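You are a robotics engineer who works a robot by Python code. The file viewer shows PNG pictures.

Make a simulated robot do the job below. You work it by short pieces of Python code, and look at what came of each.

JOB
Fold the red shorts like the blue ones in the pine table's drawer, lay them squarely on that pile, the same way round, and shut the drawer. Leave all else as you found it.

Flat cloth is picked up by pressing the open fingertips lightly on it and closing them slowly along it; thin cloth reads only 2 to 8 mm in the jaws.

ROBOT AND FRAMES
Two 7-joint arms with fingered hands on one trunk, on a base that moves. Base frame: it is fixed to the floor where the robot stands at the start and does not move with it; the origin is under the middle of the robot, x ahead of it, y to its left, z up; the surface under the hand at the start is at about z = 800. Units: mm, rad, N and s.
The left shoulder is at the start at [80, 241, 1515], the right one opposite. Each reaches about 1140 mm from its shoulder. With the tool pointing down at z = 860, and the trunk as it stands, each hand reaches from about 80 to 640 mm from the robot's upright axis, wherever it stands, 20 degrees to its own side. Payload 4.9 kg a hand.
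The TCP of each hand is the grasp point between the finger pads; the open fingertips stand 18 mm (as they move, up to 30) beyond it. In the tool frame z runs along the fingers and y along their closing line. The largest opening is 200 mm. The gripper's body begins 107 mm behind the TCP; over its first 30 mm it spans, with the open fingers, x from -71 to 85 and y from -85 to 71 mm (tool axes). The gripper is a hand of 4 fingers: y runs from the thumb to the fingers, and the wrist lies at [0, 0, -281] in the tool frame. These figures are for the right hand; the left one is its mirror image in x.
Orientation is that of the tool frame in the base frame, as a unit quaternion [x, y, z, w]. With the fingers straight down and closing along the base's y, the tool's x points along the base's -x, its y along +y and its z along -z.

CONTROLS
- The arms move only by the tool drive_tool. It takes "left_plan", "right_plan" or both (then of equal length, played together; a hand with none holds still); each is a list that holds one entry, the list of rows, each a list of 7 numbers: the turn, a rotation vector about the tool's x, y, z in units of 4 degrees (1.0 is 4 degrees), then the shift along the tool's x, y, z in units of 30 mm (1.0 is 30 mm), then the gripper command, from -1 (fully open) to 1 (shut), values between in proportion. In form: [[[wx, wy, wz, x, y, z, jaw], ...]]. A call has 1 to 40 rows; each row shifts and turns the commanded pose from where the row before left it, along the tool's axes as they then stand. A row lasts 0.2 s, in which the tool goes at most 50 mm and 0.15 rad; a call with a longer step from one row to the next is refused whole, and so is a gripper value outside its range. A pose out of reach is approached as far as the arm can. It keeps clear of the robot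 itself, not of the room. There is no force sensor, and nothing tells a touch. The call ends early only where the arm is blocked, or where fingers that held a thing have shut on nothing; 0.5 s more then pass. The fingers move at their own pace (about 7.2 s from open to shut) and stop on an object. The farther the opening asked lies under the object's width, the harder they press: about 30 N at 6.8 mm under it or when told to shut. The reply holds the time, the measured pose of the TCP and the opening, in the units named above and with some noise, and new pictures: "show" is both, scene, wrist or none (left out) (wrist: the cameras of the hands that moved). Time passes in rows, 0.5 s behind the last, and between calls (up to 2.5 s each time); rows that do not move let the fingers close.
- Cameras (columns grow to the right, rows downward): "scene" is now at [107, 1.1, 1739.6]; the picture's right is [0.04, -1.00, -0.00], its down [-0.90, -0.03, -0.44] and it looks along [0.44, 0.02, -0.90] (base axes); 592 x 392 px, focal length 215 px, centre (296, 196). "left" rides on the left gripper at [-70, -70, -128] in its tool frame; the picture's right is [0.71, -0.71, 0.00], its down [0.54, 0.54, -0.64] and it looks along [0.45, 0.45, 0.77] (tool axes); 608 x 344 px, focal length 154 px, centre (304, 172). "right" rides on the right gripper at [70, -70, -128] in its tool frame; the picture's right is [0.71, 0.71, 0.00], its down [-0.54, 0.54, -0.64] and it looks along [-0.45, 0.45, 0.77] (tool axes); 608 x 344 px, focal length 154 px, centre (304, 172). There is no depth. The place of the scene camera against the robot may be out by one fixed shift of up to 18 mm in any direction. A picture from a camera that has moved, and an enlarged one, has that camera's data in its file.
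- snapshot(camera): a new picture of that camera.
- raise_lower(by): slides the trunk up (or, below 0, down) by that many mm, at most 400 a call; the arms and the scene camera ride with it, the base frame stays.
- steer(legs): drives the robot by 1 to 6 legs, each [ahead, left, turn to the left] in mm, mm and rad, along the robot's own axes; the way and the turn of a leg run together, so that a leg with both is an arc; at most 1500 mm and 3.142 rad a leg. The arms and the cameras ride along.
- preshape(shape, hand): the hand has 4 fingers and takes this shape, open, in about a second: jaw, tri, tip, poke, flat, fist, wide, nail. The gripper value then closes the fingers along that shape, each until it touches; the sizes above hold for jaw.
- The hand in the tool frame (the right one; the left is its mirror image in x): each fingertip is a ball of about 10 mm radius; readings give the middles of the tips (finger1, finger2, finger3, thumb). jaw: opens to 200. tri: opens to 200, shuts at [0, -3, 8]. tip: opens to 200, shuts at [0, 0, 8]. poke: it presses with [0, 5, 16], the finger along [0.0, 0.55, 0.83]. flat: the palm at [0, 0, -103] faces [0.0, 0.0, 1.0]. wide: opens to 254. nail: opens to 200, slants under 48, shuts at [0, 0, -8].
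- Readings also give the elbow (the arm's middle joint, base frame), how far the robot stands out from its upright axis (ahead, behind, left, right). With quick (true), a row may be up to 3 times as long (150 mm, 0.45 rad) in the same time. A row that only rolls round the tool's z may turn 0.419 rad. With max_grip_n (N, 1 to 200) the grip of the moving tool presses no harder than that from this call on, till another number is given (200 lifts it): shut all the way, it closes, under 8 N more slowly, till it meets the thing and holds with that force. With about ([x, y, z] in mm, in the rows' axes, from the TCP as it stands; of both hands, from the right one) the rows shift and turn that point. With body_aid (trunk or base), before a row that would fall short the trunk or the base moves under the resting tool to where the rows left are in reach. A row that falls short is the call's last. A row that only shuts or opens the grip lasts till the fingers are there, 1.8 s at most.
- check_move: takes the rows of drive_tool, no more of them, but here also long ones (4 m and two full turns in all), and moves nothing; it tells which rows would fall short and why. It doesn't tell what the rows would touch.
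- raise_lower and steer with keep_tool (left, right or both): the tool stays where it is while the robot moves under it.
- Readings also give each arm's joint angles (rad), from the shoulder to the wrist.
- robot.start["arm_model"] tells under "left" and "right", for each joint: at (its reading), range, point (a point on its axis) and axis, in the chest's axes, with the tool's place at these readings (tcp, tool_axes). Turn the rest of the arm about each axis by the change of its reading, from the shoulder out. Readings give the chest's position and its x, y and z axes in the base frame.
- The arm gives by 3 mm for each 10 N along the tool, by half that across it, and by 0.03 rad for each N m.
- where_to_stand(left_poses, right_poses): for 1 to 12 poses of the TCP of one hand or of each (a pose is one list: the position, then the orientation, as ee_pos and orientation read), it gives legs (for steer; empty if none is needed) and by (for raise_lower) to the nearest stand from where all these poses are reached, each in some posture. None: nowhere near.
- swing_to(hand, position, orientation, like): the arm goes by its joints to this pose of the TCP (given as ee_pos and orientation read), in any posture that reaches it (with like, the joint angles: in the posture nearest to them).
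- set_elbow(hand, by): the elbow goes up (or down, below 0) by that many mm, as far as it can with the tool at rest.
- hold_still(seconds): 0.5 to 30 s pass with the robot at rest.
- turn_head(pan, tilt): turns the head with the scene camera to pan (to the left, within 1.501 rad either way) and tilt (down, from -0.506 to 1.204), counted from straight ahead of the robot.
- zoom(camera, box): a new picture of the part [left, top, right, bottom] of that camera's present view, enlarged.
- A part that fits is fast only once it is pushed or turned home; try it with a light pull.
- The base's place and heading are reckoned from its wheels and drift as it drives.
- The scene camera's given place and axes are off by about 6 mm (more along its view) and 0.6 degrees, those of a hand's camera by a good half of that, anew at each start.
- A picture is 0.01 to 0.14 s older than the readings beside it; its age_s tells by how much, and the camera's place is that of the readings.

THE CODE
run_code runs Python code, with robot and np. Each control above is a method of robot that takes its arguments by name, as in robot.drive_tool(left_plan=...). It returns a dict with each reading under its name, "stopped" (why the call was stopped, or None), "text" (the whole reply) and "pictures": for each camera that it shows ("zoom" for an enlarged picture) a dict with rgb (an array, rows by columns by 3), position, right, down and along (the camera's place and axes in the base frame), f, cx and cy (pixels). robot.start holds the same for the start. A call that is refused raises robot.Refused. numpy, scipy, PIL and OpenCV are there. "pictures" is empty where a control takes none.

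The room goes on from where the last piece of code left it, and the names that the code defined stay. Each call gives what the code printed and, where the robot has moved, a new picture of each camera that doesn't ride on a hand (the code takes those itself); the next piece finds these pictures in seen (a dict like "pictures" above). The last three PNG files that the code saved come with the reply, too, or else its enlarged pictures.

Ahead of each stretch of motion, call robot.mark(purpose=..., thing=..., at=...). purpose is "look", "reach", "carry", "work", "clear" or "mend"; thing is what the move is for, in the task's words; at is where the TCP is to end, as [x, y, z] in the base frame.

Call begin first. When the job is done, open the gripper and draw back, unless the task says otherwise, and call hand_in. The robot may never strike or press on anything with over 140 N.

Request:
begin()

```text
The code runs in /workdir/runs/start0.
time: 0.0
left_ee_pos: [454.0, 201.6, 838.7]
left_orientation: [0.0, 1.0, 0.001, -0.001]
left_gripper_width: 200.0
left_shape: jaw
left_fingertips: [[-110.5, -0.4, 8.3], [0.0, 110.1, 8.4], [109.8, 0.2, 8.8], [-0.3, -110.2, 8.6]]
left_joint angles: [0.063, -0.18, -0.141, 1.976, -0.026, -1.798, 1.642]
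left_elbow: [41.0, 233.0, 1068.0]
right_ee_pos: [533.2, -245.9, 916.1]
right_orientation: [0.0, 1.0, 0.001, 0.0]
right_gripper_width: 200.0
right_shape: jaw
right_fingertips: [[108.6, 0.4, 7.9], [-0.1, 109.3, 8.0], [-109.3, 0.5, 8.4], [-0.1, -109.7, 8.3]]
right_joint angles: [1.25, 0.754, -1.824, 1.955, 0.73, -1.682, -0.806]
right_elbow: [213.0, -512.0, 1182.0]
trunk travel left (down, up): [-533.0, 307.0]
robot x, y, heading: [-0.5, -2.6, -0.002]
stands out: [650.0, 300.0, 320.0, 600.0]
chest position: [4.0, -1.4, 1514.9]
chest axes: [[1.0, 0.0, -0.0026], [0.0, 1.0, 0.0009], [0.0026, -0.0009, 1.0]]
head pan, tilt: [0.037, 1.115]
at 0 s; pictures: scene
```

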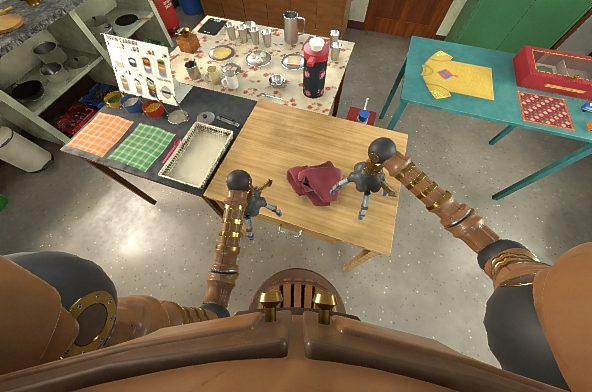

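```python
import numpy as np, json
from PIL import Image
print(robot.start.keys())
print(robot.start['text'])
print(robot.start['arm_model'])
p=robot.start['pictures']['scene']
print({k:v for k,v in p.items() if k!='rgb'})
z=robot.zoom(camera='scene',box=[200,90,420,280])
Image.fromarray(z['pictures']['zoom']['rgb']).save('a.png')
print({k:v for k,v in z['pictures']['zoom'].items() if k!='rgb'}, z['pictures']['zoom']['rgb'].shape)
z=robot.zoom(camera='scene',box=[270,140,370,220])
Image.fromarray(z['pictures']['zoom']['rgb']).save('b.png')
z=robot.zoom(camera='scene',box=[240,195,340,265])
Image.fromarray(z['pictures']['zoom']['rgb']).save('c.png')
```

```text
dict_keys(['stopped', 'text', 'time', 'left_ee_pos', 'left_orientation', 'left_gripper_width', 'left_shape', 'left_fingertips', 'left_joint angles', 'left_elbow', 'right_ee_pos', 'right_orientation', 'right_gripper_width', 'right_shape', 'right_fingertips', 'right_joint angles', 'right_elbow', 'trunk travel left (down, up)', 'robot x, y, heading', 'stands out', 'chest position', 'chest axes', 'head pan, tilt', 'pictures', 'arm_model'])
time: 0.0
left_ee_pos: [454.0, 201.6, 838.7]
left_orientation: [0.0, 1.0, 0.001, -0.001]
left_gripper_width: 200.0
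left_shape: jaw
left_fingertips: [[-110.5, -0.4, 8.3], [0.0, 110.1, 8.4], [109.8, 0.2, 8.8], [-0.3, -110.2, 8.6]]
left_joint angles: [0.063, -0.18, -0.141, 1.976, -0.026, -1.798, 1.642]
left_elbow: [41.0, 233.0, 1068.0]
right_ee_pos: [533.2, -245.9, 916.1]
right_orientation: [0.0, 1.0, 0.001, 0.0]
right_gripper_width: 200.0
right_shape: jaw
right_fingertips: [[108.6, 0.4, 7.9], [-0.1, 109.3, 8.0], [-109.3, 0.5, 8.4], [-0.1, -109.7, 8.3]]
right_joint angles: [1.25, 0.754, -1.824, 1.955, 0.73, -1.682, -0.806]
right_elbow: [213.0, -512.0, 1182.0]
trunk travel left (down, up): [-533.0, 307.0]
robot x, y, heading: [-0.5, -2.6, -0.002]
stands out: [650.0, 300.0, 320.0, 600.0]
chest position: [4.0, -1.4, 1514.9]
chest axes: [[1.0, 0.0, -0.0026], [0.0, 1.0, 0.0009], [0.0026, -0.0009, 1.0]]
head pan, tilt: [0.037, 1.115]
{'left': {'at': [0.06196, -0.17942, -0.1412, 1.97624, -0.02601, -1.79682, 1.64218], 'range': [[-1.8675, 1.8675], [-1.15192, 2.16421], [-2.56563, 2.56563], [0.03491, 2.56563], [-2.86234, 2.86234], [-2.00713, 2.00713], [-3.00197, 3.00197]], 'point': [[75.7, 242.4, 110.4], [76.0, 242.3, 0.1], [52.5, 240.7, -131.9], [38.2, 233.7, -447.3], [175.8, 222.8, -457.4], [448.4, 203.4, -393.3], [448.7, 203.3, -463.3]], 'axis': [[-0.0026, 0.0009, 1.0], [0.062, -0.9981, 0.0011], [0.1755, 0.012, 0.9844], [-0.0769, -0.9967, 0.0258], [-0.9711, 0.069, -0.2284], [-0.071, -0.9975, 0.0005], [-0.0043, 0.0008, 1.0]], 'slides': [False, False, False, False, False, False, False], 'tcp': [449.6, 203.2, -674.0], 'tool_axes': [[-1.0, -0.0002, -0.0043], [-0.0002, 1.0, -0.0008], [0.0043, -0.0008, -1.0]]}, 'right': {'at': [1.24896, 0.75468, -1.82369, 1.95477, 0.73025, -1.68267, -0.80652], 'range': [[-1.8675, 1.8675], [-1.15192, 2.16421], [-2.56563, 2.56563], [0.03491, 2.56563], [-2.86234, 2.86234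], [-2.00713, 2.00713], [-3.00197, 3.00197]], 'point': [[75.7, -239.4, 110.9], [76.0, -239.5, 0.6], [105.3, -326.8, -97.0], [209.4, -510.6, -331.7], [325.8, -437.3, -347.0], [527.0, -244.2, -314.7], [527.3, -244.2, -384.7]], 'axis': [[0.0026, -0.0009, -1.0], [-0.9487, -0.3163, -0.0022], [0.2186, -0.6505, -0.7273], [0.4587, -0.5894, 0.665], [0.7167, 0.6878, 0.1152], [0.6921, -0.7218, 0.0032], [0.0048, 0.0002, -1.0]], 'slides': [False, False, False, False, False, False, False], 'tcp': [528.4, -244.2, -595.4], 'tool_axes': [[-1.0, -0.0002, -0.0048], [-0.0002, 1.0, 0.0002], [0.0048, 0.0002, -1.0]]}}
{'position': array([1.0700e+02, 1.1000e+00, 1.7396e+03]), 'right': array([ 0.0375, -0.9993, -0.001 ]), 'down': array([-0.8987, -0.0333, -0.4372]), 'along': array([ 0.4369,  0.0173, -0.8993]), 'f': 215.0, 'cx': 296.0, 'cy': 196.0, 'age_s': 0.035}
{'position': array([1.0700e+02, 1.1000e+00, 1.7396e+03]), 'right': array([ 0.0375, -0.9993, -0.001 ]), 'down': array([-0.8987, -0.0333, -0.4372]), 'along': array([ 0.4369,  0.0173, -0.8993]), 'f': 443.5, 'cx': 267.1, 'cy': 218.7, 'age_s': 0.035} (392, 592, 3)
at 0 s; pictures: a.png, b.png, c.png
```

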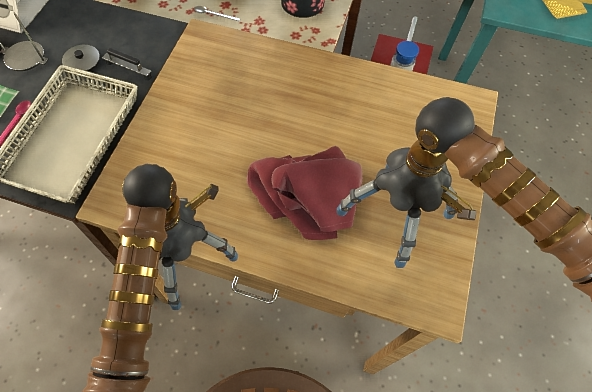

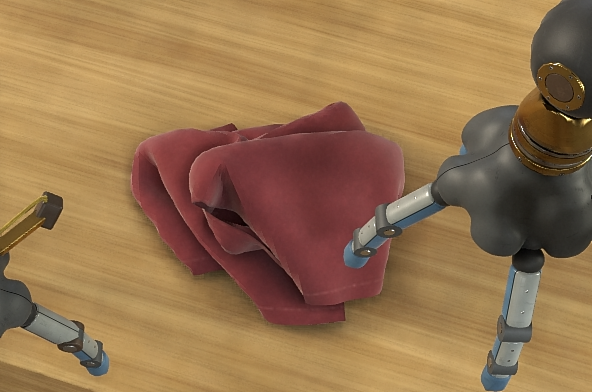

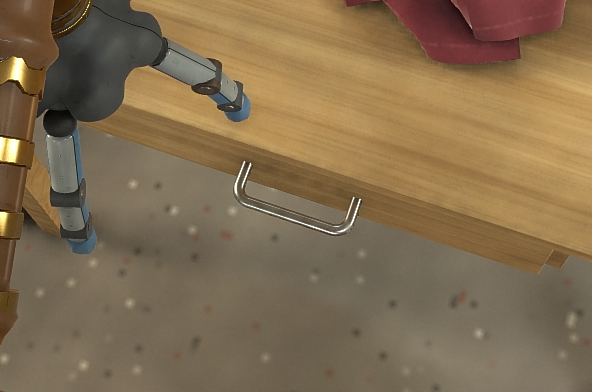

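```python
import cv2
from scipy.spatial.transform import Rotation as R
def ray(p,u,v):
    d=np.array(p['along'])+np.array(p['right'])*(u-p['cx'])/p['f']+np.array(p['down'])*(v-p['cy'])/p['f']
    return np.array(p['position'],float),d/np.linalg.norm(d)
def onz(p,u,v,z=800):
    o,d=ray(p,u,v); return o+d*(z-o[2])/d[2]
def proj(p,X):
    X=np.asarray(X,float)-np.array(p['position'])
    a=X@np.array(p['along'])
    return np.stack([p['cx']+p['f']*(X@np.array(p['right']))/a,p['cy']+p['f']*(X@np.array(p['down']))/a],-1)
def tri(obs):
    A=np.zeros((3,3));b=np.zeros(3)
    for p,u,v in obs:
        o,d=ray(p,u,v);M=np.eye(3)-np.outer(d,d);A+=M;b+=M@o
    X=np.linalg.solve(A,b)
    return X,[np.round(proj(p,X)-[u,v],1) for p,u,v in obs]
def save(p,n,s=1):
    im=p['rgb'] if isinstance(p,dict) else p
    if s!=1: im=cv2.resize(im,None,fx=s,fy=s,interpolation=cv2.INTER_CUBIC)
    Image.fromarray(im).save(n)
def snap(c): return robot.snapshot(camera=c)['pictures'][c]
def zoom(c,box): return robot.zoom(camera=c,box=box)['pictures']['zoom']
np.set_printoptions(precision=1,suppress=True)
L0=snap('left');R0=snap('right');S0=snap('scene')
save(L0,'a.png',2);save(R0,'b.png',2)
Z0=zoom('scene',[200,90,420,280]);save(Z0,'c.png',2)
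for uv in [(189,21),(498,91),(461,342),(76,218)]: print(onz(Z0,*uv))
for k in (L0,R0): print({a:b for a,b in k.items() if a!='rgb'})
```

```text
[1215.6  278.8  800. ]
[ 975.3 -597.9  800. ]
[ 294.2 -393.5  800. ]
[548.6 469.7 800. ]
{'position': array([524.4, 130.9, 967. ]), 'right': array([-0.7, -0.7, -0. ]), 'down': array([-0.5,  0.5,  0.6]), 'along': array([-0.5,  0.5, -0.8]), 'f': 153.6, 'cx': 304.0, 'cy': 172.0, 'age_s': 0.033}
{'position': array([ 462.5, -316. , 1044.1]), 'right': array([-0.7,  0.7,  0. ]), 'down': array([0.5, 0.5, 0.6]), 'along': array([ 0.5,  0.5, -0.8]), 'f': 153.6, 'cx': 304.0, 'cy': 172.0, 'age_s': 0.031}
at 0 s; pictures: a.png, b.png, c.png
```

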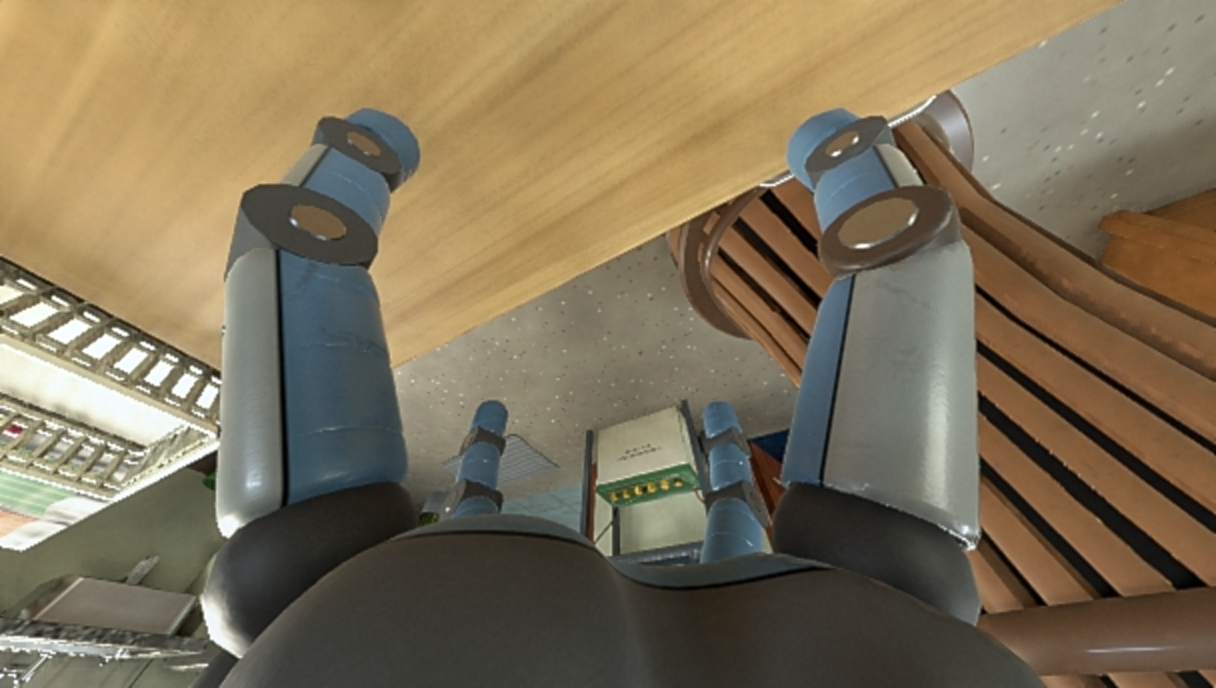

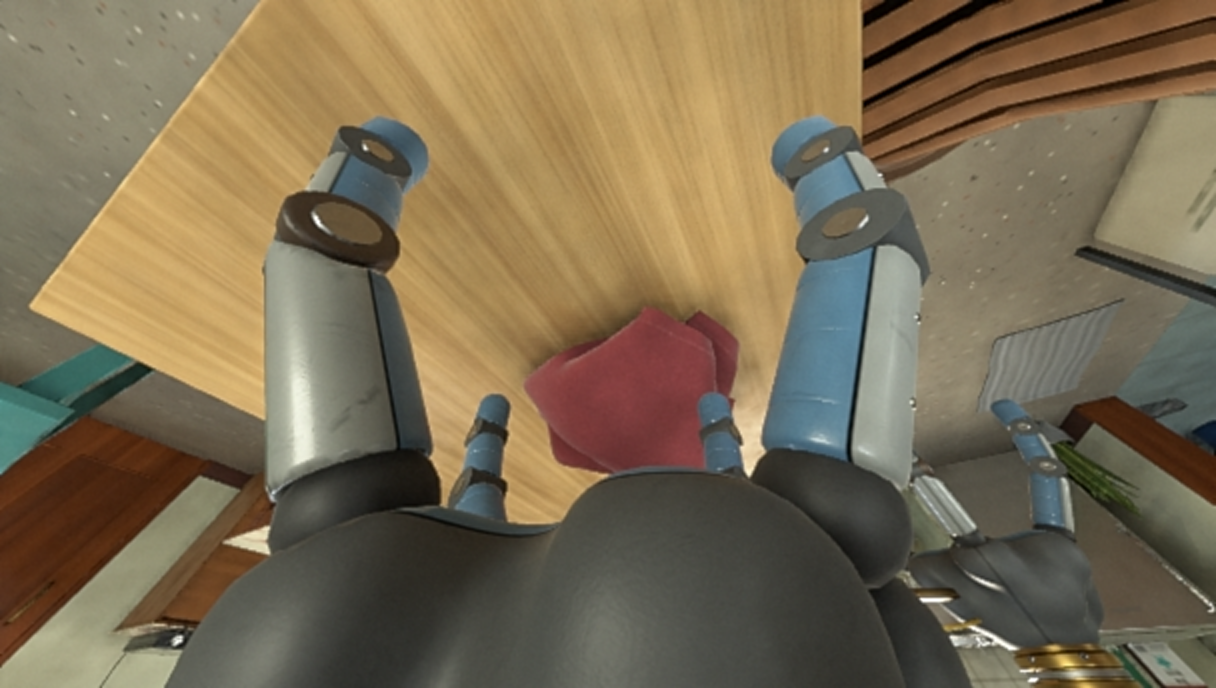

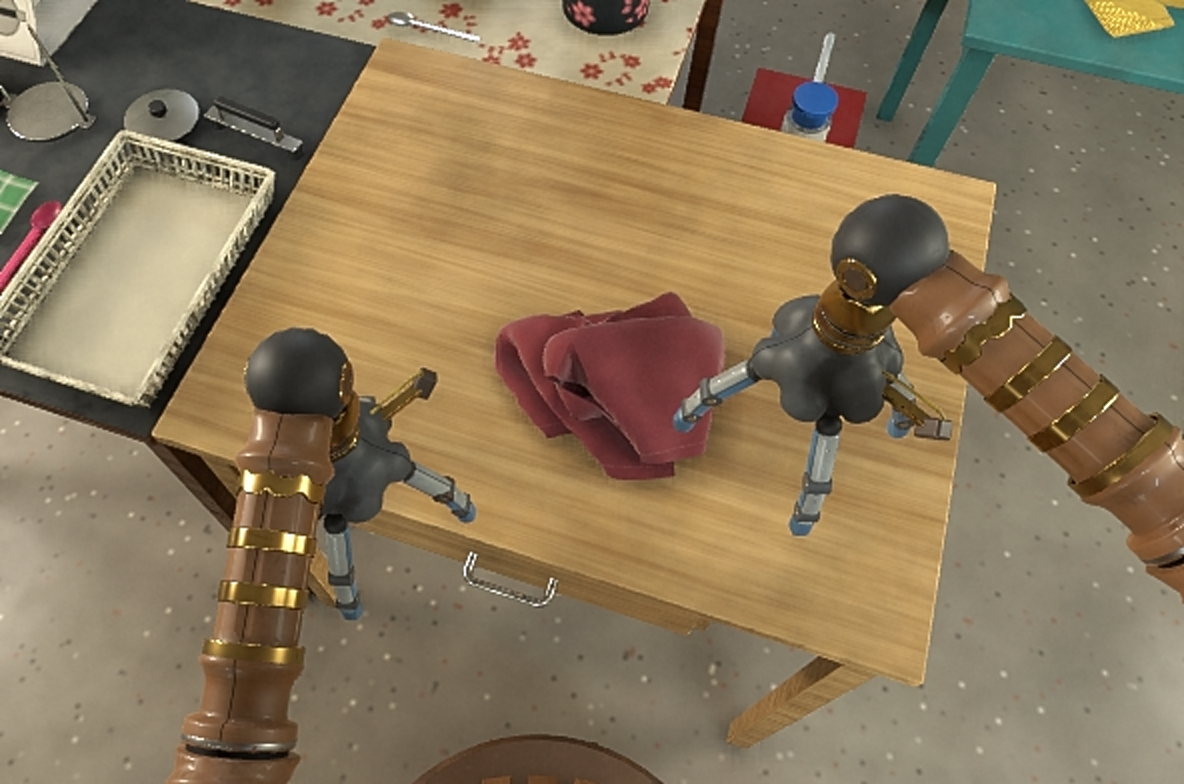

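```python
def tips(r,h):
    Rm=R.from_quat(r[h+'_orientation']).as_matrix()
    return np.array(r[h+'_ee_pos'])+np.array(r[h+'_fingertips'])@Rm.T
st=robot.start
def mark_pts(p,pts,s=2,col=(0,255,0)):
    im=cv2.resize(p['rgb'],None,fx=s,fy=s,interpolation=cv2.INTER_CUBIC).copy()
    for X in pts:
        u,v=(proj(p,X)+0.0)*s
        cv2.drawMarker(im,(int(round(u)),int(round(v))),col,cv2.MARKER_CROSS,10,1)
    return im
Za=zoom('scene',[225,175,325,241]);Zb=zoom('scene',[315,160,415,226])
save(mark_pts(Za,tips(st,'left')),'a.png');save(mark_pts(Zb,tips(st,'right')),'b.png')
save(mark_pts(R0,tips(st,'right')),'c.png')
print(tips(st,'left'),tips(st,'right'))
print(proj(Za,tips(st,'left'))*2,proj(Zb,tips(st,'right'))*2)
print(tri([(Z0,498,91),(R0,15.5,153)]))
```

```text
[[564.5 201.2 830.2]
 [454.  311.7 830.5]
 [344.2 201.8 830.1]
 [454.3  91.4 829.9]] [[ 424.6 -245.5  908.2]
 [ 533.3 -136.6  908.3]
 [ 642.5 -245.4  907.7]
 [ 533.3 -355.6  907.6]]
[[387.2 199.6]
 [ 66.3 446.6]
 [315.7 739.2]
 [640.6 466.5]] [[522.6 676.5]
 [196.9 386.4]
 [470.5 143. ]
 [798.3 407.1]]
(array([ 991.1, -606.5,  783.3]), [array([-0.8, -0.1]), array([-1.7, -0.6])])
at 0 s; pictures: a.png, b.png, c.png
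```

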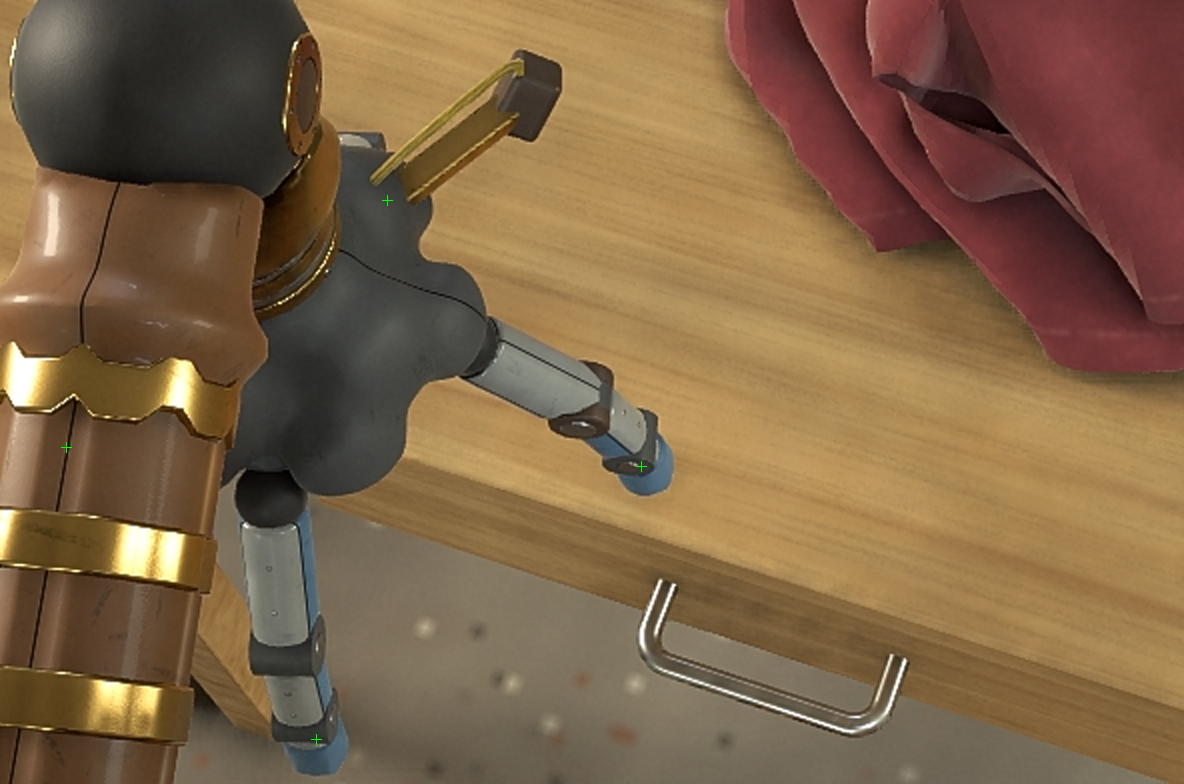

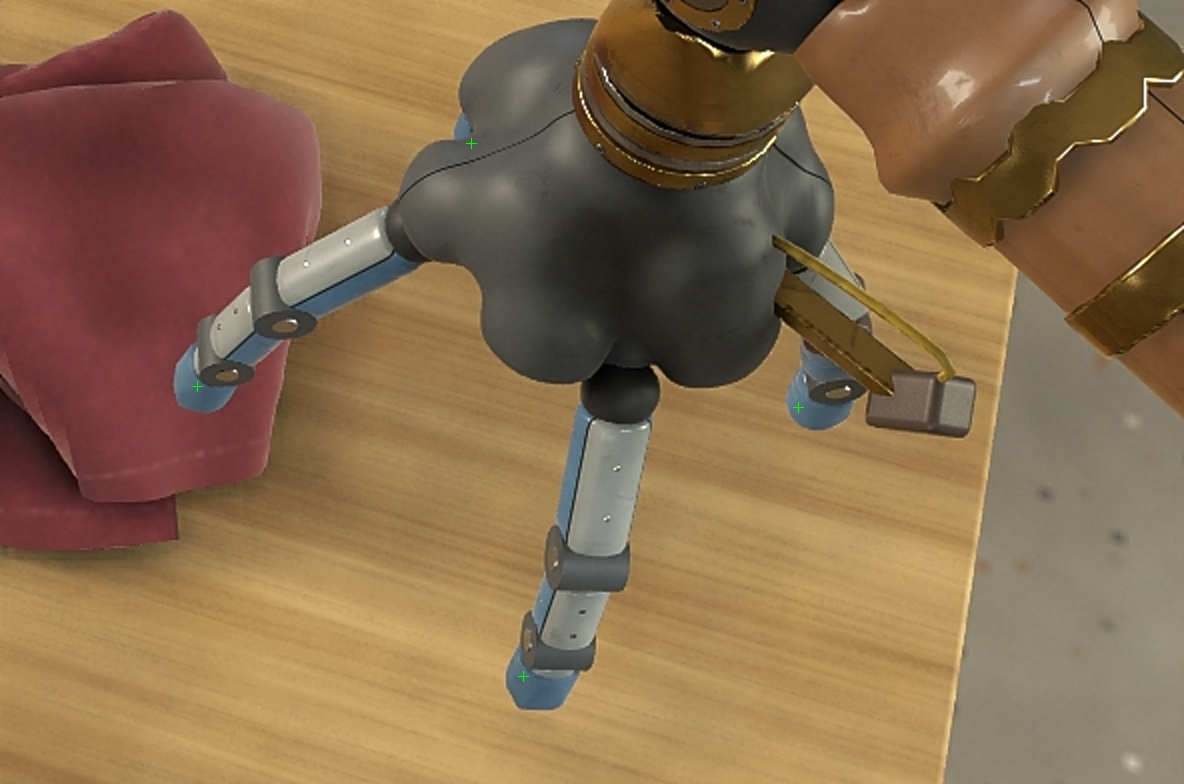

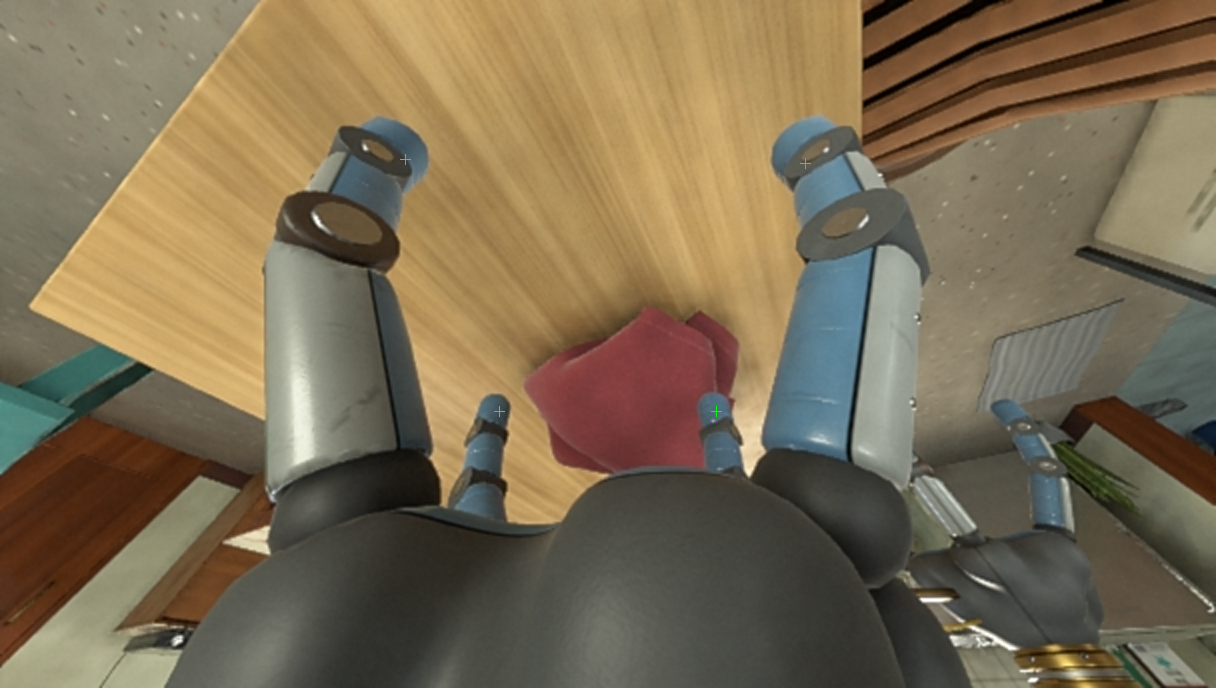

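```python
for z in (790,800,810):
    print(z,'scene',[onz(Z0,*uv,z)[:2] for uv in [(76,218),(461,342),(498,91)]])
    a=onz(Z0,76,218,z)[:2];b=onz(Z0,461,342,z)[:2];t=(a-b)/np.linalg.norm(a-b);n=np.array([t[1],-t[0]])
    print('  n',n*1000,np.degrees(np.arctan2(n[1],n[0])),'d scene',a@n,'left',[round(onz(L0,*uv,z)[:2]@n,1) for uv in [(196.5,183.5),(560,0)]],'right',[round(onz(R0,*uv,z)[:2]@n,1) for uv in [(431,0),(431,75)]])
    print('  right edge scene',b@t,onz(Z0,498,91,z)[:2]@t,'rightcam',[round(onz(R0,*uv,z)[:2]@t,1) for uv in [(131,0),(15,153)]], 'far',onz(Z0,498,91,z)[:2]@n,onz(R0,15,153,z)[:2]@n)
Lh=zoom('left',[370,30,490,110]);save(Lh,'a.png',2)
Zh=zoom('scene',[260,205,360,271]);save(Zh,'b.png',2)
```

```text
790 scene [array([553.3, 474.7]), array([ 296.2, -397.7]), array([ 984.5, -604.3])]
  n [ 959.2 -282.8] -16.425548479987718 d scene 396.519687340935 left [np.float64(396.3), np.float64(393.7)] right [np.float64(391.0), np.float64(391.7)]
  right edge scene -297.67918209233693 -301.20967730010983 rightcam [np.float64(-295.6), np.float64(-296.5)] far 1115.211653134072 1107.0520839427033
800 scene [array([548.6, 469.7]), array([ 294.2, -393.5]), array([ 975.3, -597.9])]
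  n [ 959.2 -282.8] -16.425548479987718 d scene 393.42156582227284 left [np.float64(400.2), np.float64(397.8)] right [np.float64(396.6), np.float64(397.2)]
  right edge scene -294.21466448082435 -297.70798092693155 rightcam [np.float64(-290.7), np.float64(-291.6)] far 1104.545166348001 1084.459695992149
810 scene [array([543.9, 464.7]), array([ 292.2, -389.3]), array([ 966. , -591.5])]
  n [ 959.2 -282.8] -16.425548479987725 d scene 390.32344430361064 left [np.float64(404.1), np.float64(401.9)] right [np.float64(402.2), np.float64(402.8)]
  right edge scene -290.75014686931166 -294.20628455375305 rightcam [np.float64(-285.9), np.float64(-286.7)] far 1093.87867956193 1061.8673080415945
at 0 s; pictures: a.png, b.png
```

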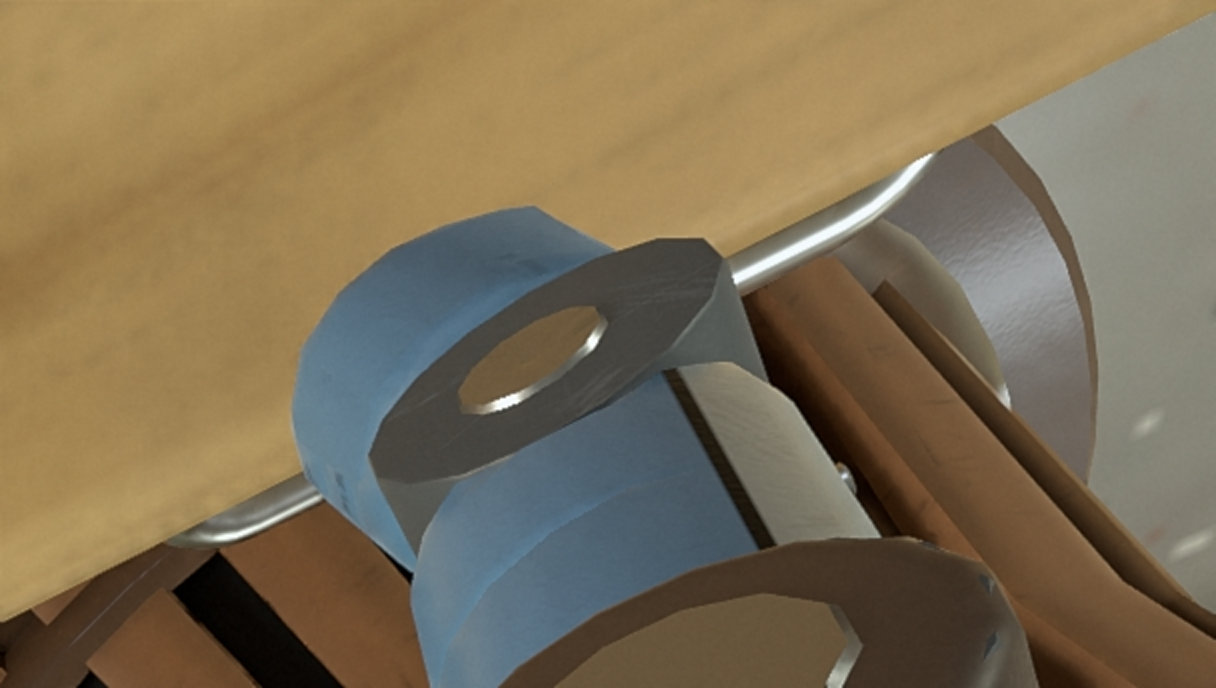

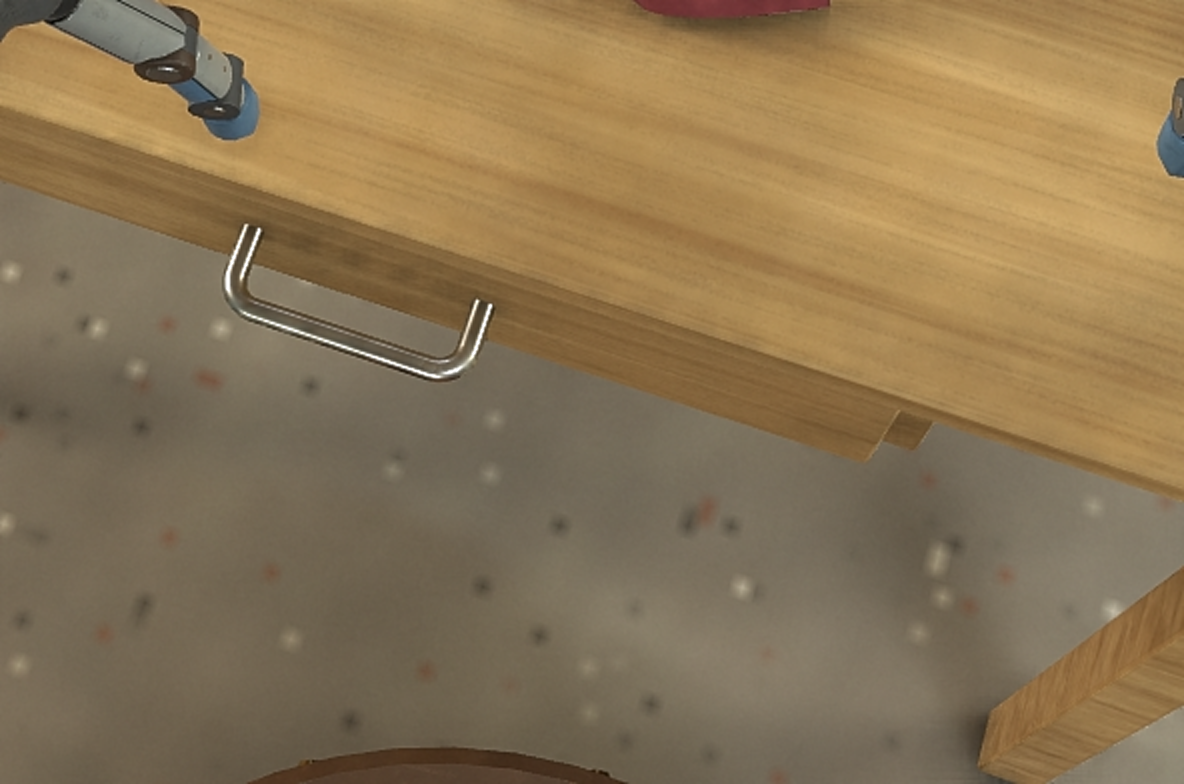

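```python
print(tri([(Zh,238/2,303/2),(Lh,205/2,535/2)]))
print(tri([(Zh,452/2,369/2),(Lh,890/2,195/2)]))
n=np.array([0.9592,-0.2828,0]);t=np.array([0.2828,0.9592,0])
for z in (680,700,720,740):
    print(z,[ (round(onz(Zh,u/2,v/2,z)@n),round(onz(Zh,u/2,v/2,z)@t)) for u,v in [(238,303),(452,369),(345,339),(252,228),(484,303),(866,461),(900,412)]])
# top view in table axes
def ortho(p,z=800,nr=(350,1150),tr=(-350,650),s=1.0):
    W=int((tr[1]-tr[0])*s);H=int((nr[1]-nr[0])*s)
    jj,ii=np.meshgrid(np.arange(W),np.arange(H))
    N=nr[1]-(ii+.5)/s;T=tr[1]-(jj+.5)/s
    X=N[...,None]*n+T[...,None]*t+np.array([0,0,z])
    uv=proj(p,X.reshape(-1,3)).reshape(H,W,2).astype(np.float32)-0.5
    return cv2.remap(p['rgb'],uv[...,0],uv[...,1],cv2.INTER_CUBIC)
Zc=zoom('scene',[265,145,365,211])
save(ortho(Zc,815,(430,830),(-100,300),2.5),'a.png')
Rc=zoom('right',[240,135,400,245]);save(Rc,'b.png',2)
save(Zc,'c.png',2)
```

```text
(array([408.9,  90.3, 730.7]), [array([ 0.2, -0.1]), array([-0.4,  0.4])])
(array([383.6,   2.3, 733.5]), [array([-0.3,  0.1]), array([ 1.1, -1.5])])
680 [(380, 211), (382, 115), (380, 162), (413, 217), (413, 111), (400, -62), (424, -70)]
700 [(375, 208), (376, 113), (374, 160), (407, 213), (408, 109), (394, -60), (418, -68)]
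720 [(369, 204), (371, 112), (369, 157), (402, 210), (402, 108), (388, -58), (412, -66)]
740 [(364, 201), (366, 110), (364, 155), (396, 206), (396, 106), (383, -56), (406, -64)]
at 0 s; pictures: a.png, b.png, c.png
```

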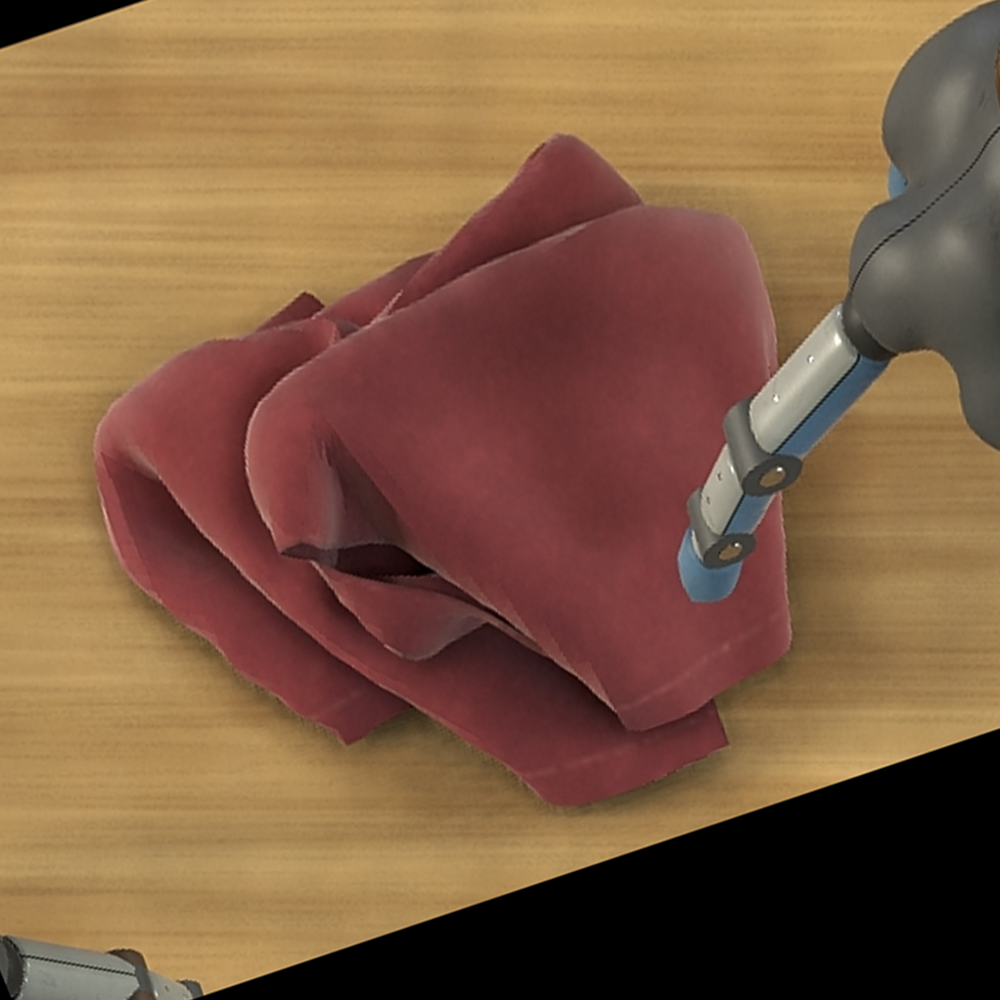

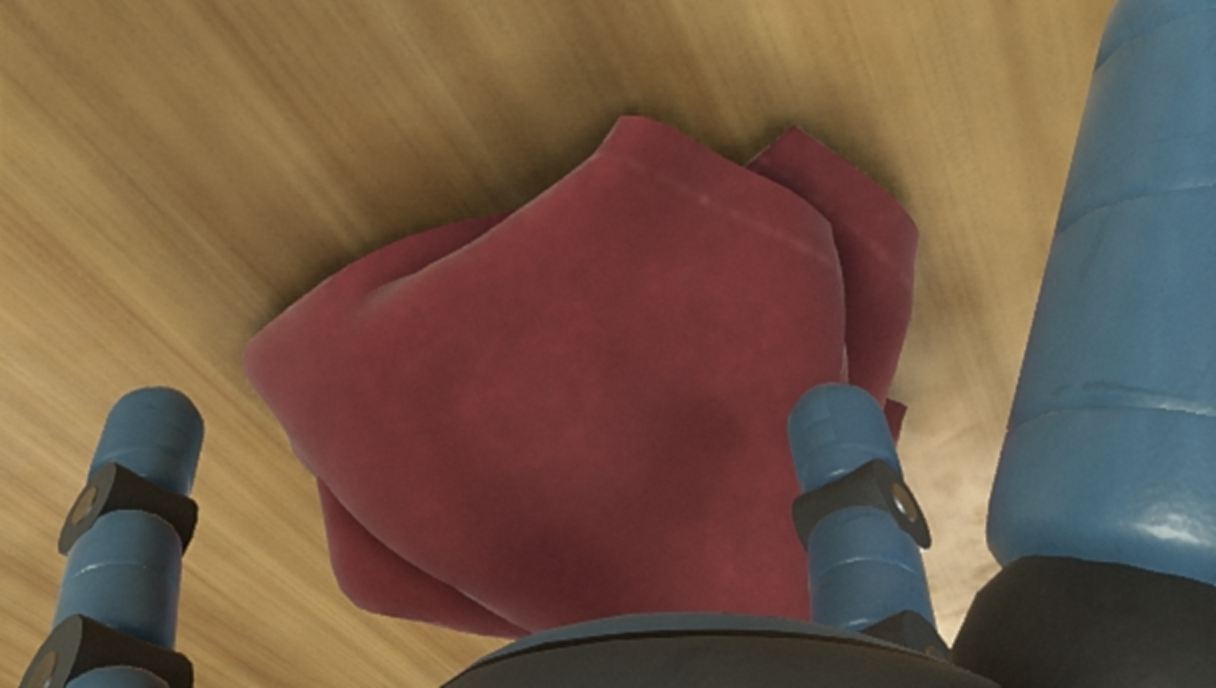

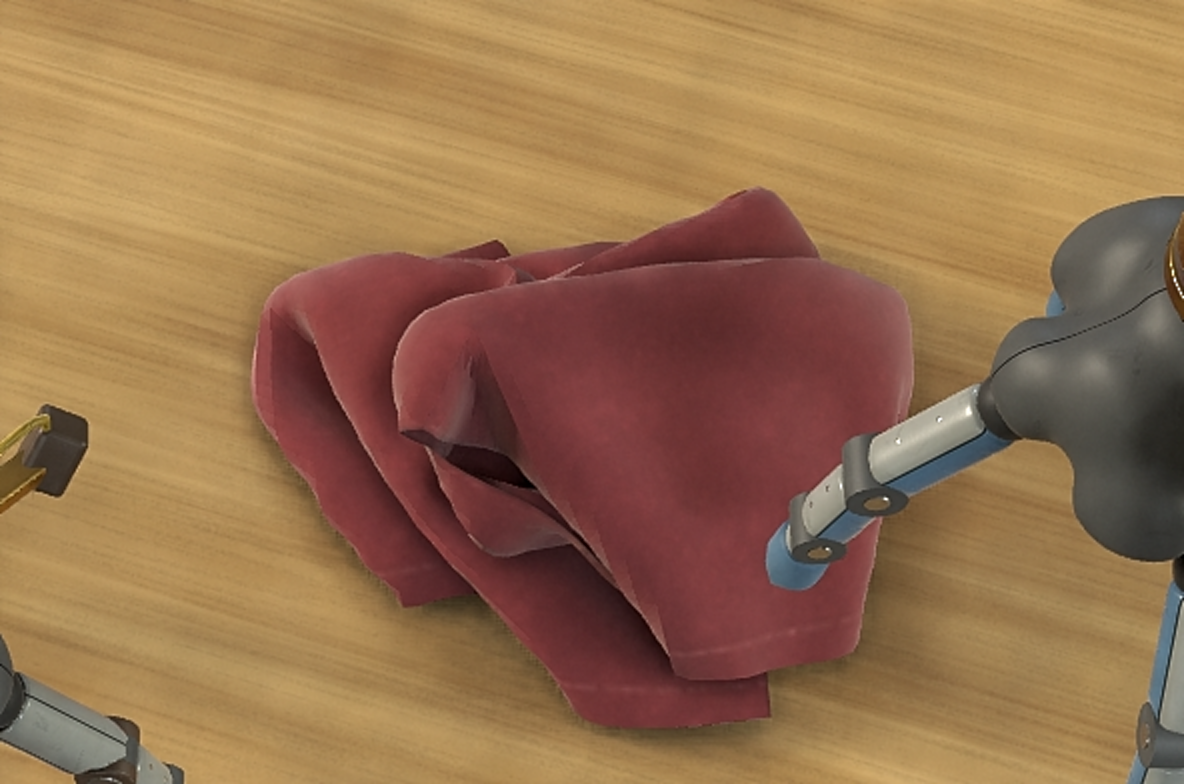

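```python
from scipy.optimize import least_squares
AM=robot.start['arm_model']
def fk(h,q):
    m=AM[h];Rm=np.eye(3);p=np.zeros(3);pts=[]
    for i in range(7):
        a=np.array(m['axis'][i]);a/=np.linalg.norm(a);c=np.array(m['point'][i])
        pts.append(Rm@c+p)
        Ri=R.from_rotvec(a*(q[i]-m['at'][i])).as_matrix()
        p=p+Rm@(c-Ri@c);Rm=Rm@Ri
    return Rm@np.array(m['tcp'])+p,Rm@np.array(m['tool_axes']).T,pts
def ik(h,P,Rt,q0):
    rg=np.array(AM[h]['range']);q0=np.clip(q0,rg[:,0]+.021,rg[:,1]-.021)
    def f(q):
        p,Rm,_=fk(h,q)
        return np.r_[p-P,300*R.from_matrix(Rt.T@Rm).as_rotvec(),0.5*(q-q0)]
    s=least_squares(f,q0,bounds=(rg[:,0]+.02,rg[:,1]-.02))
    return s.x,np.linalg.norm(s.fun[:6])
Rdown=np.diag([-1.,1,-1])
np.set_printoptions(precision=2,suppress=True)
for h in ('left','right'): print(fk(h,np.array(st[h+'_joint angles']))[:2])
for dz in (0,-100,-200,-300):
    for y in (241,100,0):
        q=np.array(AM['left']['at']);best=0
        for x in range(500,1050,20):
            q,e=ik('left',np.array([x,y,810-1515-dz]),Rdown,q)
            if e<2:best=x;qb=q
        print(dz,y,best,qb)
print(robot.check_move(left_plan=[[[0,0,0,-12,0,0,-1]]])['text'])
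```

```text
(array([ 448.87,  203.68, -674.32]), array([[-1., -0.,  0.],
       [-0.,  1., -0.],
       [-0., -0., -1.]]))
(array([ 528.33, -244.07, -595.52]), array([[-1.  ,  0.  ,  0.01],
       [ 0.  ,  1.  ,  0.  ],
       [-0.01,  0.  , -1.  ]]))
0 241 820 [ 0.02  0.83 -0.09  0.45  0.07 -1.29  1.59]
0 100 800 [-0.13  0.79 -0.21  0.54  0.16 -1.32  1.81]
0 0 780 [-0.27  0.84 -0.26  0.45  0.2  -1.28  1.96]
-100 241 860 [ 0.02  0.9  -0.09  0.57  0.07 -1.47  1.59]
-100 100 860 [-0.14  1.   -0.19  0.38  0.16 -1.38  1.78]
-100 0 840 [-0.29  1.09 -0.21  0.19  0.2  -1.28  1.9 ]
-200 241 500 [ 1.85 -0.63 -1.48  2.16 -0.7  -1.99  0.85]
-200 100 580 [ 1.85 -0.83 -1.62  1.9  -0.86 -1.82  1.08]
-200 0 860 [-0.06  1.17 -1.07  0.54  0.94 -1.47  2.11]
-300 241 0 [-0.06  1.17 -1.07  0.54  0.94 -1.47  2.11]
-300 100 560 [ 1.85 -1.03 -1.64  2.05 -1.11 -1.87  0.91]
-300 0 880 [-0.04  1.31 -1.19  0.57  1.12 -1.55  2.13]
every row is in reach
left fingertips at the last pose, as now bent (base frame): [[923.0, 203.0, 831.0], [813.0, 312.0, 831.0], [703.0, 202.0, 831.0], [813.0, 92.0, 831.0]]
at 0 s; pictures: scene
```

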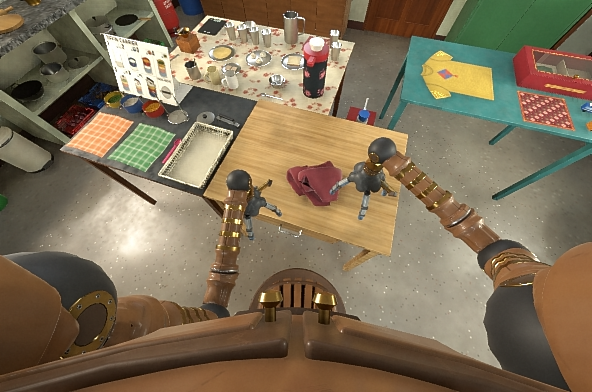

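```python
from scipy.spatial.transform import Slerp
cur=dict(robot.start); jaw={'left':-1.0,'right':-1.0}
def upd(r):
    for k,v in r.items():
        if k not in('pictures','text'): cur[k]=v
    return r
def pose(h): return np.array(cur[h+'_ee_pos'],float),R.from_quat(cur[h+'_orientation']).as_matrix()
def J(w): return float(np.clip(1-2*w/200,-1,1))
def Rzy(z,y):
    z=np.array(z,float);z/=np.linalg.norm(z);y=np.array(y,float);y-=z*(y@z);y/=np.linalg.norm(y)
    return np.c_[np.cross(y,z),y,z]
def rows_from(P,Rm,seq):
    rows=[]
    for p,r,j in seq:
        rows.append([*map(float,R.from_matrix(Rm.T@r).as_rotvec()/np.radians(4)),*map(float,Rm.T@(p-P)/30),float(j)])
        P,Rm=p,r
    return rows
def nsteps(P,Rm,p,r,step,ang):
    return int(max(1,np.ceil(np.linalg.norm(p-P)/step),np.ceil(np.linalg.norm(R.from_matrix(Rm.T@r).as_rotvec())/ang)))
def lin(P,Rm,p,r,j,N):
    rv=R.from_matrix(Rm.T@r).as_rotvec()
    return [(P+(p-P)*k/N,Rm@R.from_rotvec(rv*k/N).as_matrix(),j) for k in range(1,N+1)]
def path(h,wps,step=40,ang=0.13,start=None):
    P,Rm=start or pose(h);seq=[]
    for w in wps:
        p,r,j=w[:3];p=np.array(p,float);s=w[3] if len(w)>3 else step
        seq+=lin(P,Rm,p,r,j,nsteps(P,Rm,p,r,s,ang));P,Rm=p,r
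    return seq
def chk(**kw):
    a={h+'_plan':[rows_from(*pose(h),s)] for h,s in kw.items()}
    try: return robot.check_move(**a)['text']
    except robot.Refused as e: return 'REFUSED '+str(e)
def tilt_front(deg,f=np.array([1.,0,0]),up=1):
    a=np.radians(deg);z=f*np.cos(a)-np.array([0,0,np.sin(a)])
    return Rzy(z,[0,0,up])
P0,R0m=pose('left')
for y in (156,200,250):
  for up in (1,-1):
    Rh=tilt_front(30,up=up)
    wps=[([560,y,860],Rh,-1),([660,y,732],Rh,-1)]+[([x,y,732],Rh,-1) for x in range(620,200,-40)]
    seq=[(np.array(p,float),r,j) for p,r,j in wps]
    print(y,up,chk(left=seq))
```

```text
156 1 left hand would fall short: row 13 (row 13: the arm would meet the robot's body; short by 15.0 mm and 0.0 rad; no clear posture reaches the last pose from here; it does with the base -71.0 mm ahead and 71.0 to the left; it does with the tool turned by [0.0, 0.262, 0.0] rad about the base axes; with body_aid the robot looks for a place from which the rows are in reach)
left fingertips at the last pose, as now bent (base frame): [[227.0, 46.0, 728.0], [282.0, 157.0, 823.0], [227.0, 266.0, 728.0], [172.0, 156.0, 632.0]]
156 -1 left hand would fall short: row 13 (row 13: the arm would meet the robot's body; short by 14.0 mm and 0.0 rad; no clear posture reaches the last pose from here; it does with the base -71.0 mm ahead and 71.0 to the left; it does with the tool turned by [-0.087, -0.192, -0.157] rad about the base axes; with body_aid the robot looks for a place from which the rows are in reach)
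left fingertips at the last pose, as now bent (base frame): [[227.0, 267.0, 728.0], [172.0, 156.0, 632.0], [227.0, 47.0, 728.0], [282.0, 157.0, 823.0]]
200 1 every row is in reach
left fingertips at the last pose, as now bent (base frame): [[227.0, 90.0, 728.0], [282.0, 201.0, 823.0], [227.0, 310.0, 727.0], [172.0, 200.0, 632.0]]
200 -1 left hand would fall short: row 13 (row 13: the arm would meet the robot's body; short by 7.0 mm and 0.0 rad; another posture of the arm reaches the last pose; with body_aid the robot looks for a place from which the rows are in reach)
left fingertips at the last pose, as now bent (base frame): [[227.0, 311.0, 728.0], [172.0, 200.0, 632.0], [227.0, 91.0, 728.0], [282.0, 201.0, 823.0]]
250 1 every row is in reach
left fingertips at the last pose, as now bent (base frame): [[227.0, 140.0, 728.0], [282.0, 251.0, 823.0], [227.0, 360.0, 727.0], [172.0, 250.0, 632.0]]
250 -1 every row is in reach
left fingertips at the last pose, as now bent (base frame): [[227.0, 361.0, 727.0], [172.0, 250.0, 632.0], [227.0, 141.0, 728.0], [282.0, 251.0, 823.0]]
at 0 s; pictures: scene
```

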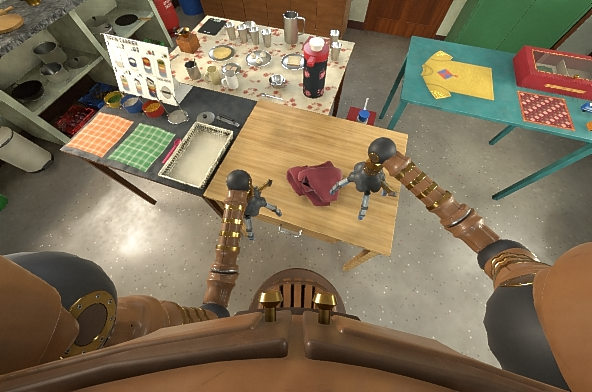

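```python
for uv in [(550,130),(552,108),(608,160),(300,215),(345,203),(275,232)]: print(uv,onz(L0,*uv,0))
save(zoom('left',[430,0,608,200]),'a.png',2)
for uv in [(545,125),(575,55),(608,150)]: print(uv,onz(R0,*uv,0))
```

```text
(550, 130) [-950.34 -716.03    0.  ]
(552, 108) [-754.94 -721.35    0.  ]
(608, 160) [-1617.09 -1037.41     0.  ]
(300, 215) [-449.45 1165.06    0.  ]
(345, 203) [-622.25  702.6     0.  ]
(275, 232) [-481.6  1638.97    0.  ]
(545, 125) [-431.72 1209.24    0.  ]
(575, 55) [-542.83  761.56    0.  ]
(608, 150) [-790.04 1860.46    0.  ]
at 0 s; pictures: a.png
```

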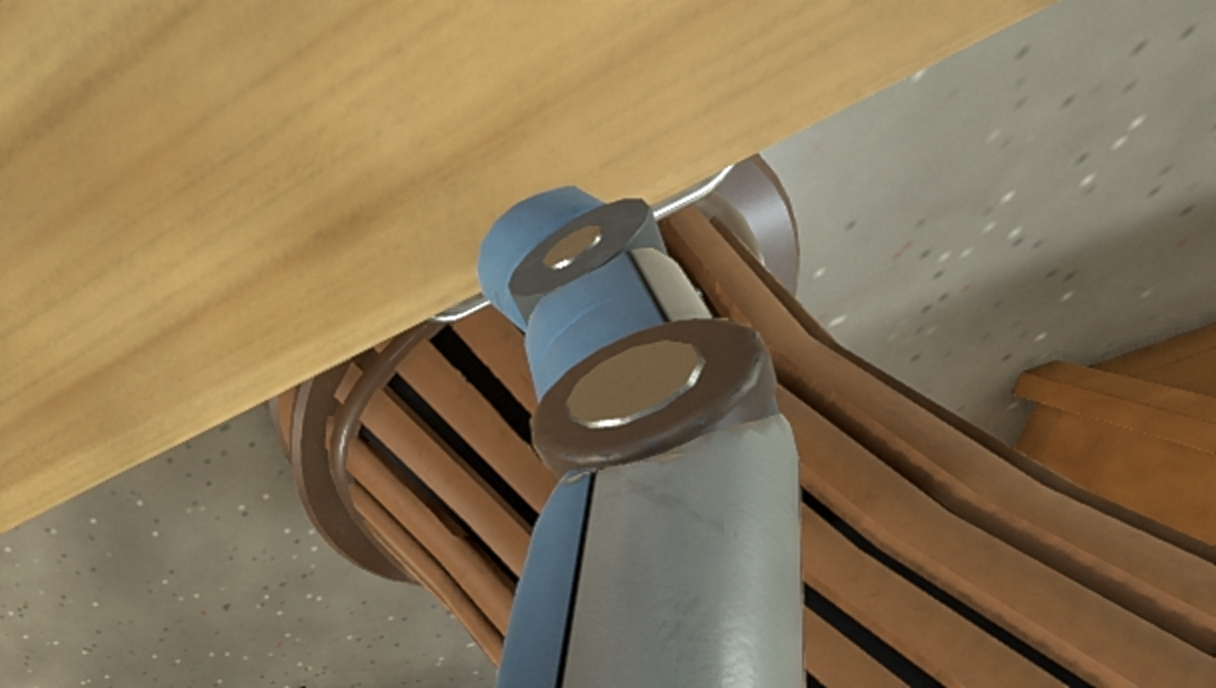

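```python
robot.mark(purpose='reach',thing="pine table's drawer",at=[271,129,839])
r=upd(robot.steer(legs=[[-228,35,-0.285]]))
print(r['text'])
```

```text
time: 2.3
left_ee_pos: [272.5, 138.4, 839.1]
left_orientation: [0.136, 0.991, 0.001, -0.001]
left_gripper_width: 200.0
left_shape: jaw
left_fingertips: [[-110.5, -0.4, 8.3], [0.0, 110.1, 8.4], [109.8, 0.2, 8.8], [-0.3, -110.2, 8.6]]
left_joint angles: [0.061, -0.178, -0.141, 1.976, -0.026, -1.798, 1.642]
left_elbow: [-116.0, 279.0, 1068.0]
right_ee_pos: [228.6, -313.9, 916.5]
right_orientation: [0.136, 0.991, 0.002, 0.0]
right_gripper_width: 200.0
right_shape: jaw
right_fingertips: [[108.6, 0.4, 7.9], [-0.1, 109.3, 8.0], [-109.3, 0.5, 8.4], [-0.1, -109.7, 8.3]]
right_joint angles: [1.248, 0.754, -1.822, 1.953, 0.731, -1.682, -0.806]
right_elbow: [-151.0, -484.0, 1182.0]
trunk travel left (down, up): [-533.0, 307.0]
robot x, y, heading: [-218.4, 68.3, -0.27]
stands out: [650.0, 300.0, 320.0, 600.0]
chest position: [-216.2, 63.8, 1514.9]
chest axes: [[0.9633, -0.2685, -0.0018], [0.2685, 0.9633, 0.0009], [0.0015, -0.0014, 1.0]]
head pan, tilt: [0.037, 1.115]
at 2 s; pictures: scene
```

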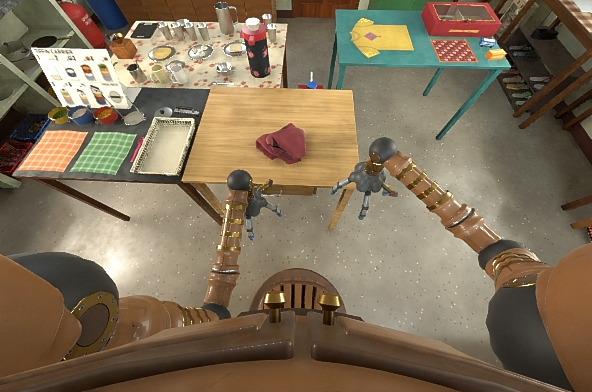

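```python
Z1=zoom('scene',[175,75,375,207]);save(Z1,'a.png',2)
Z2=zoom('scene',[225,150,325,216]);save(Z2,'b.png',2)
Z3=zoom('scene',[232,110,332,176]);save(Z3,'c.png',2)
```

```text
at 2 s; pictures: a.png, b.png, c.png
```

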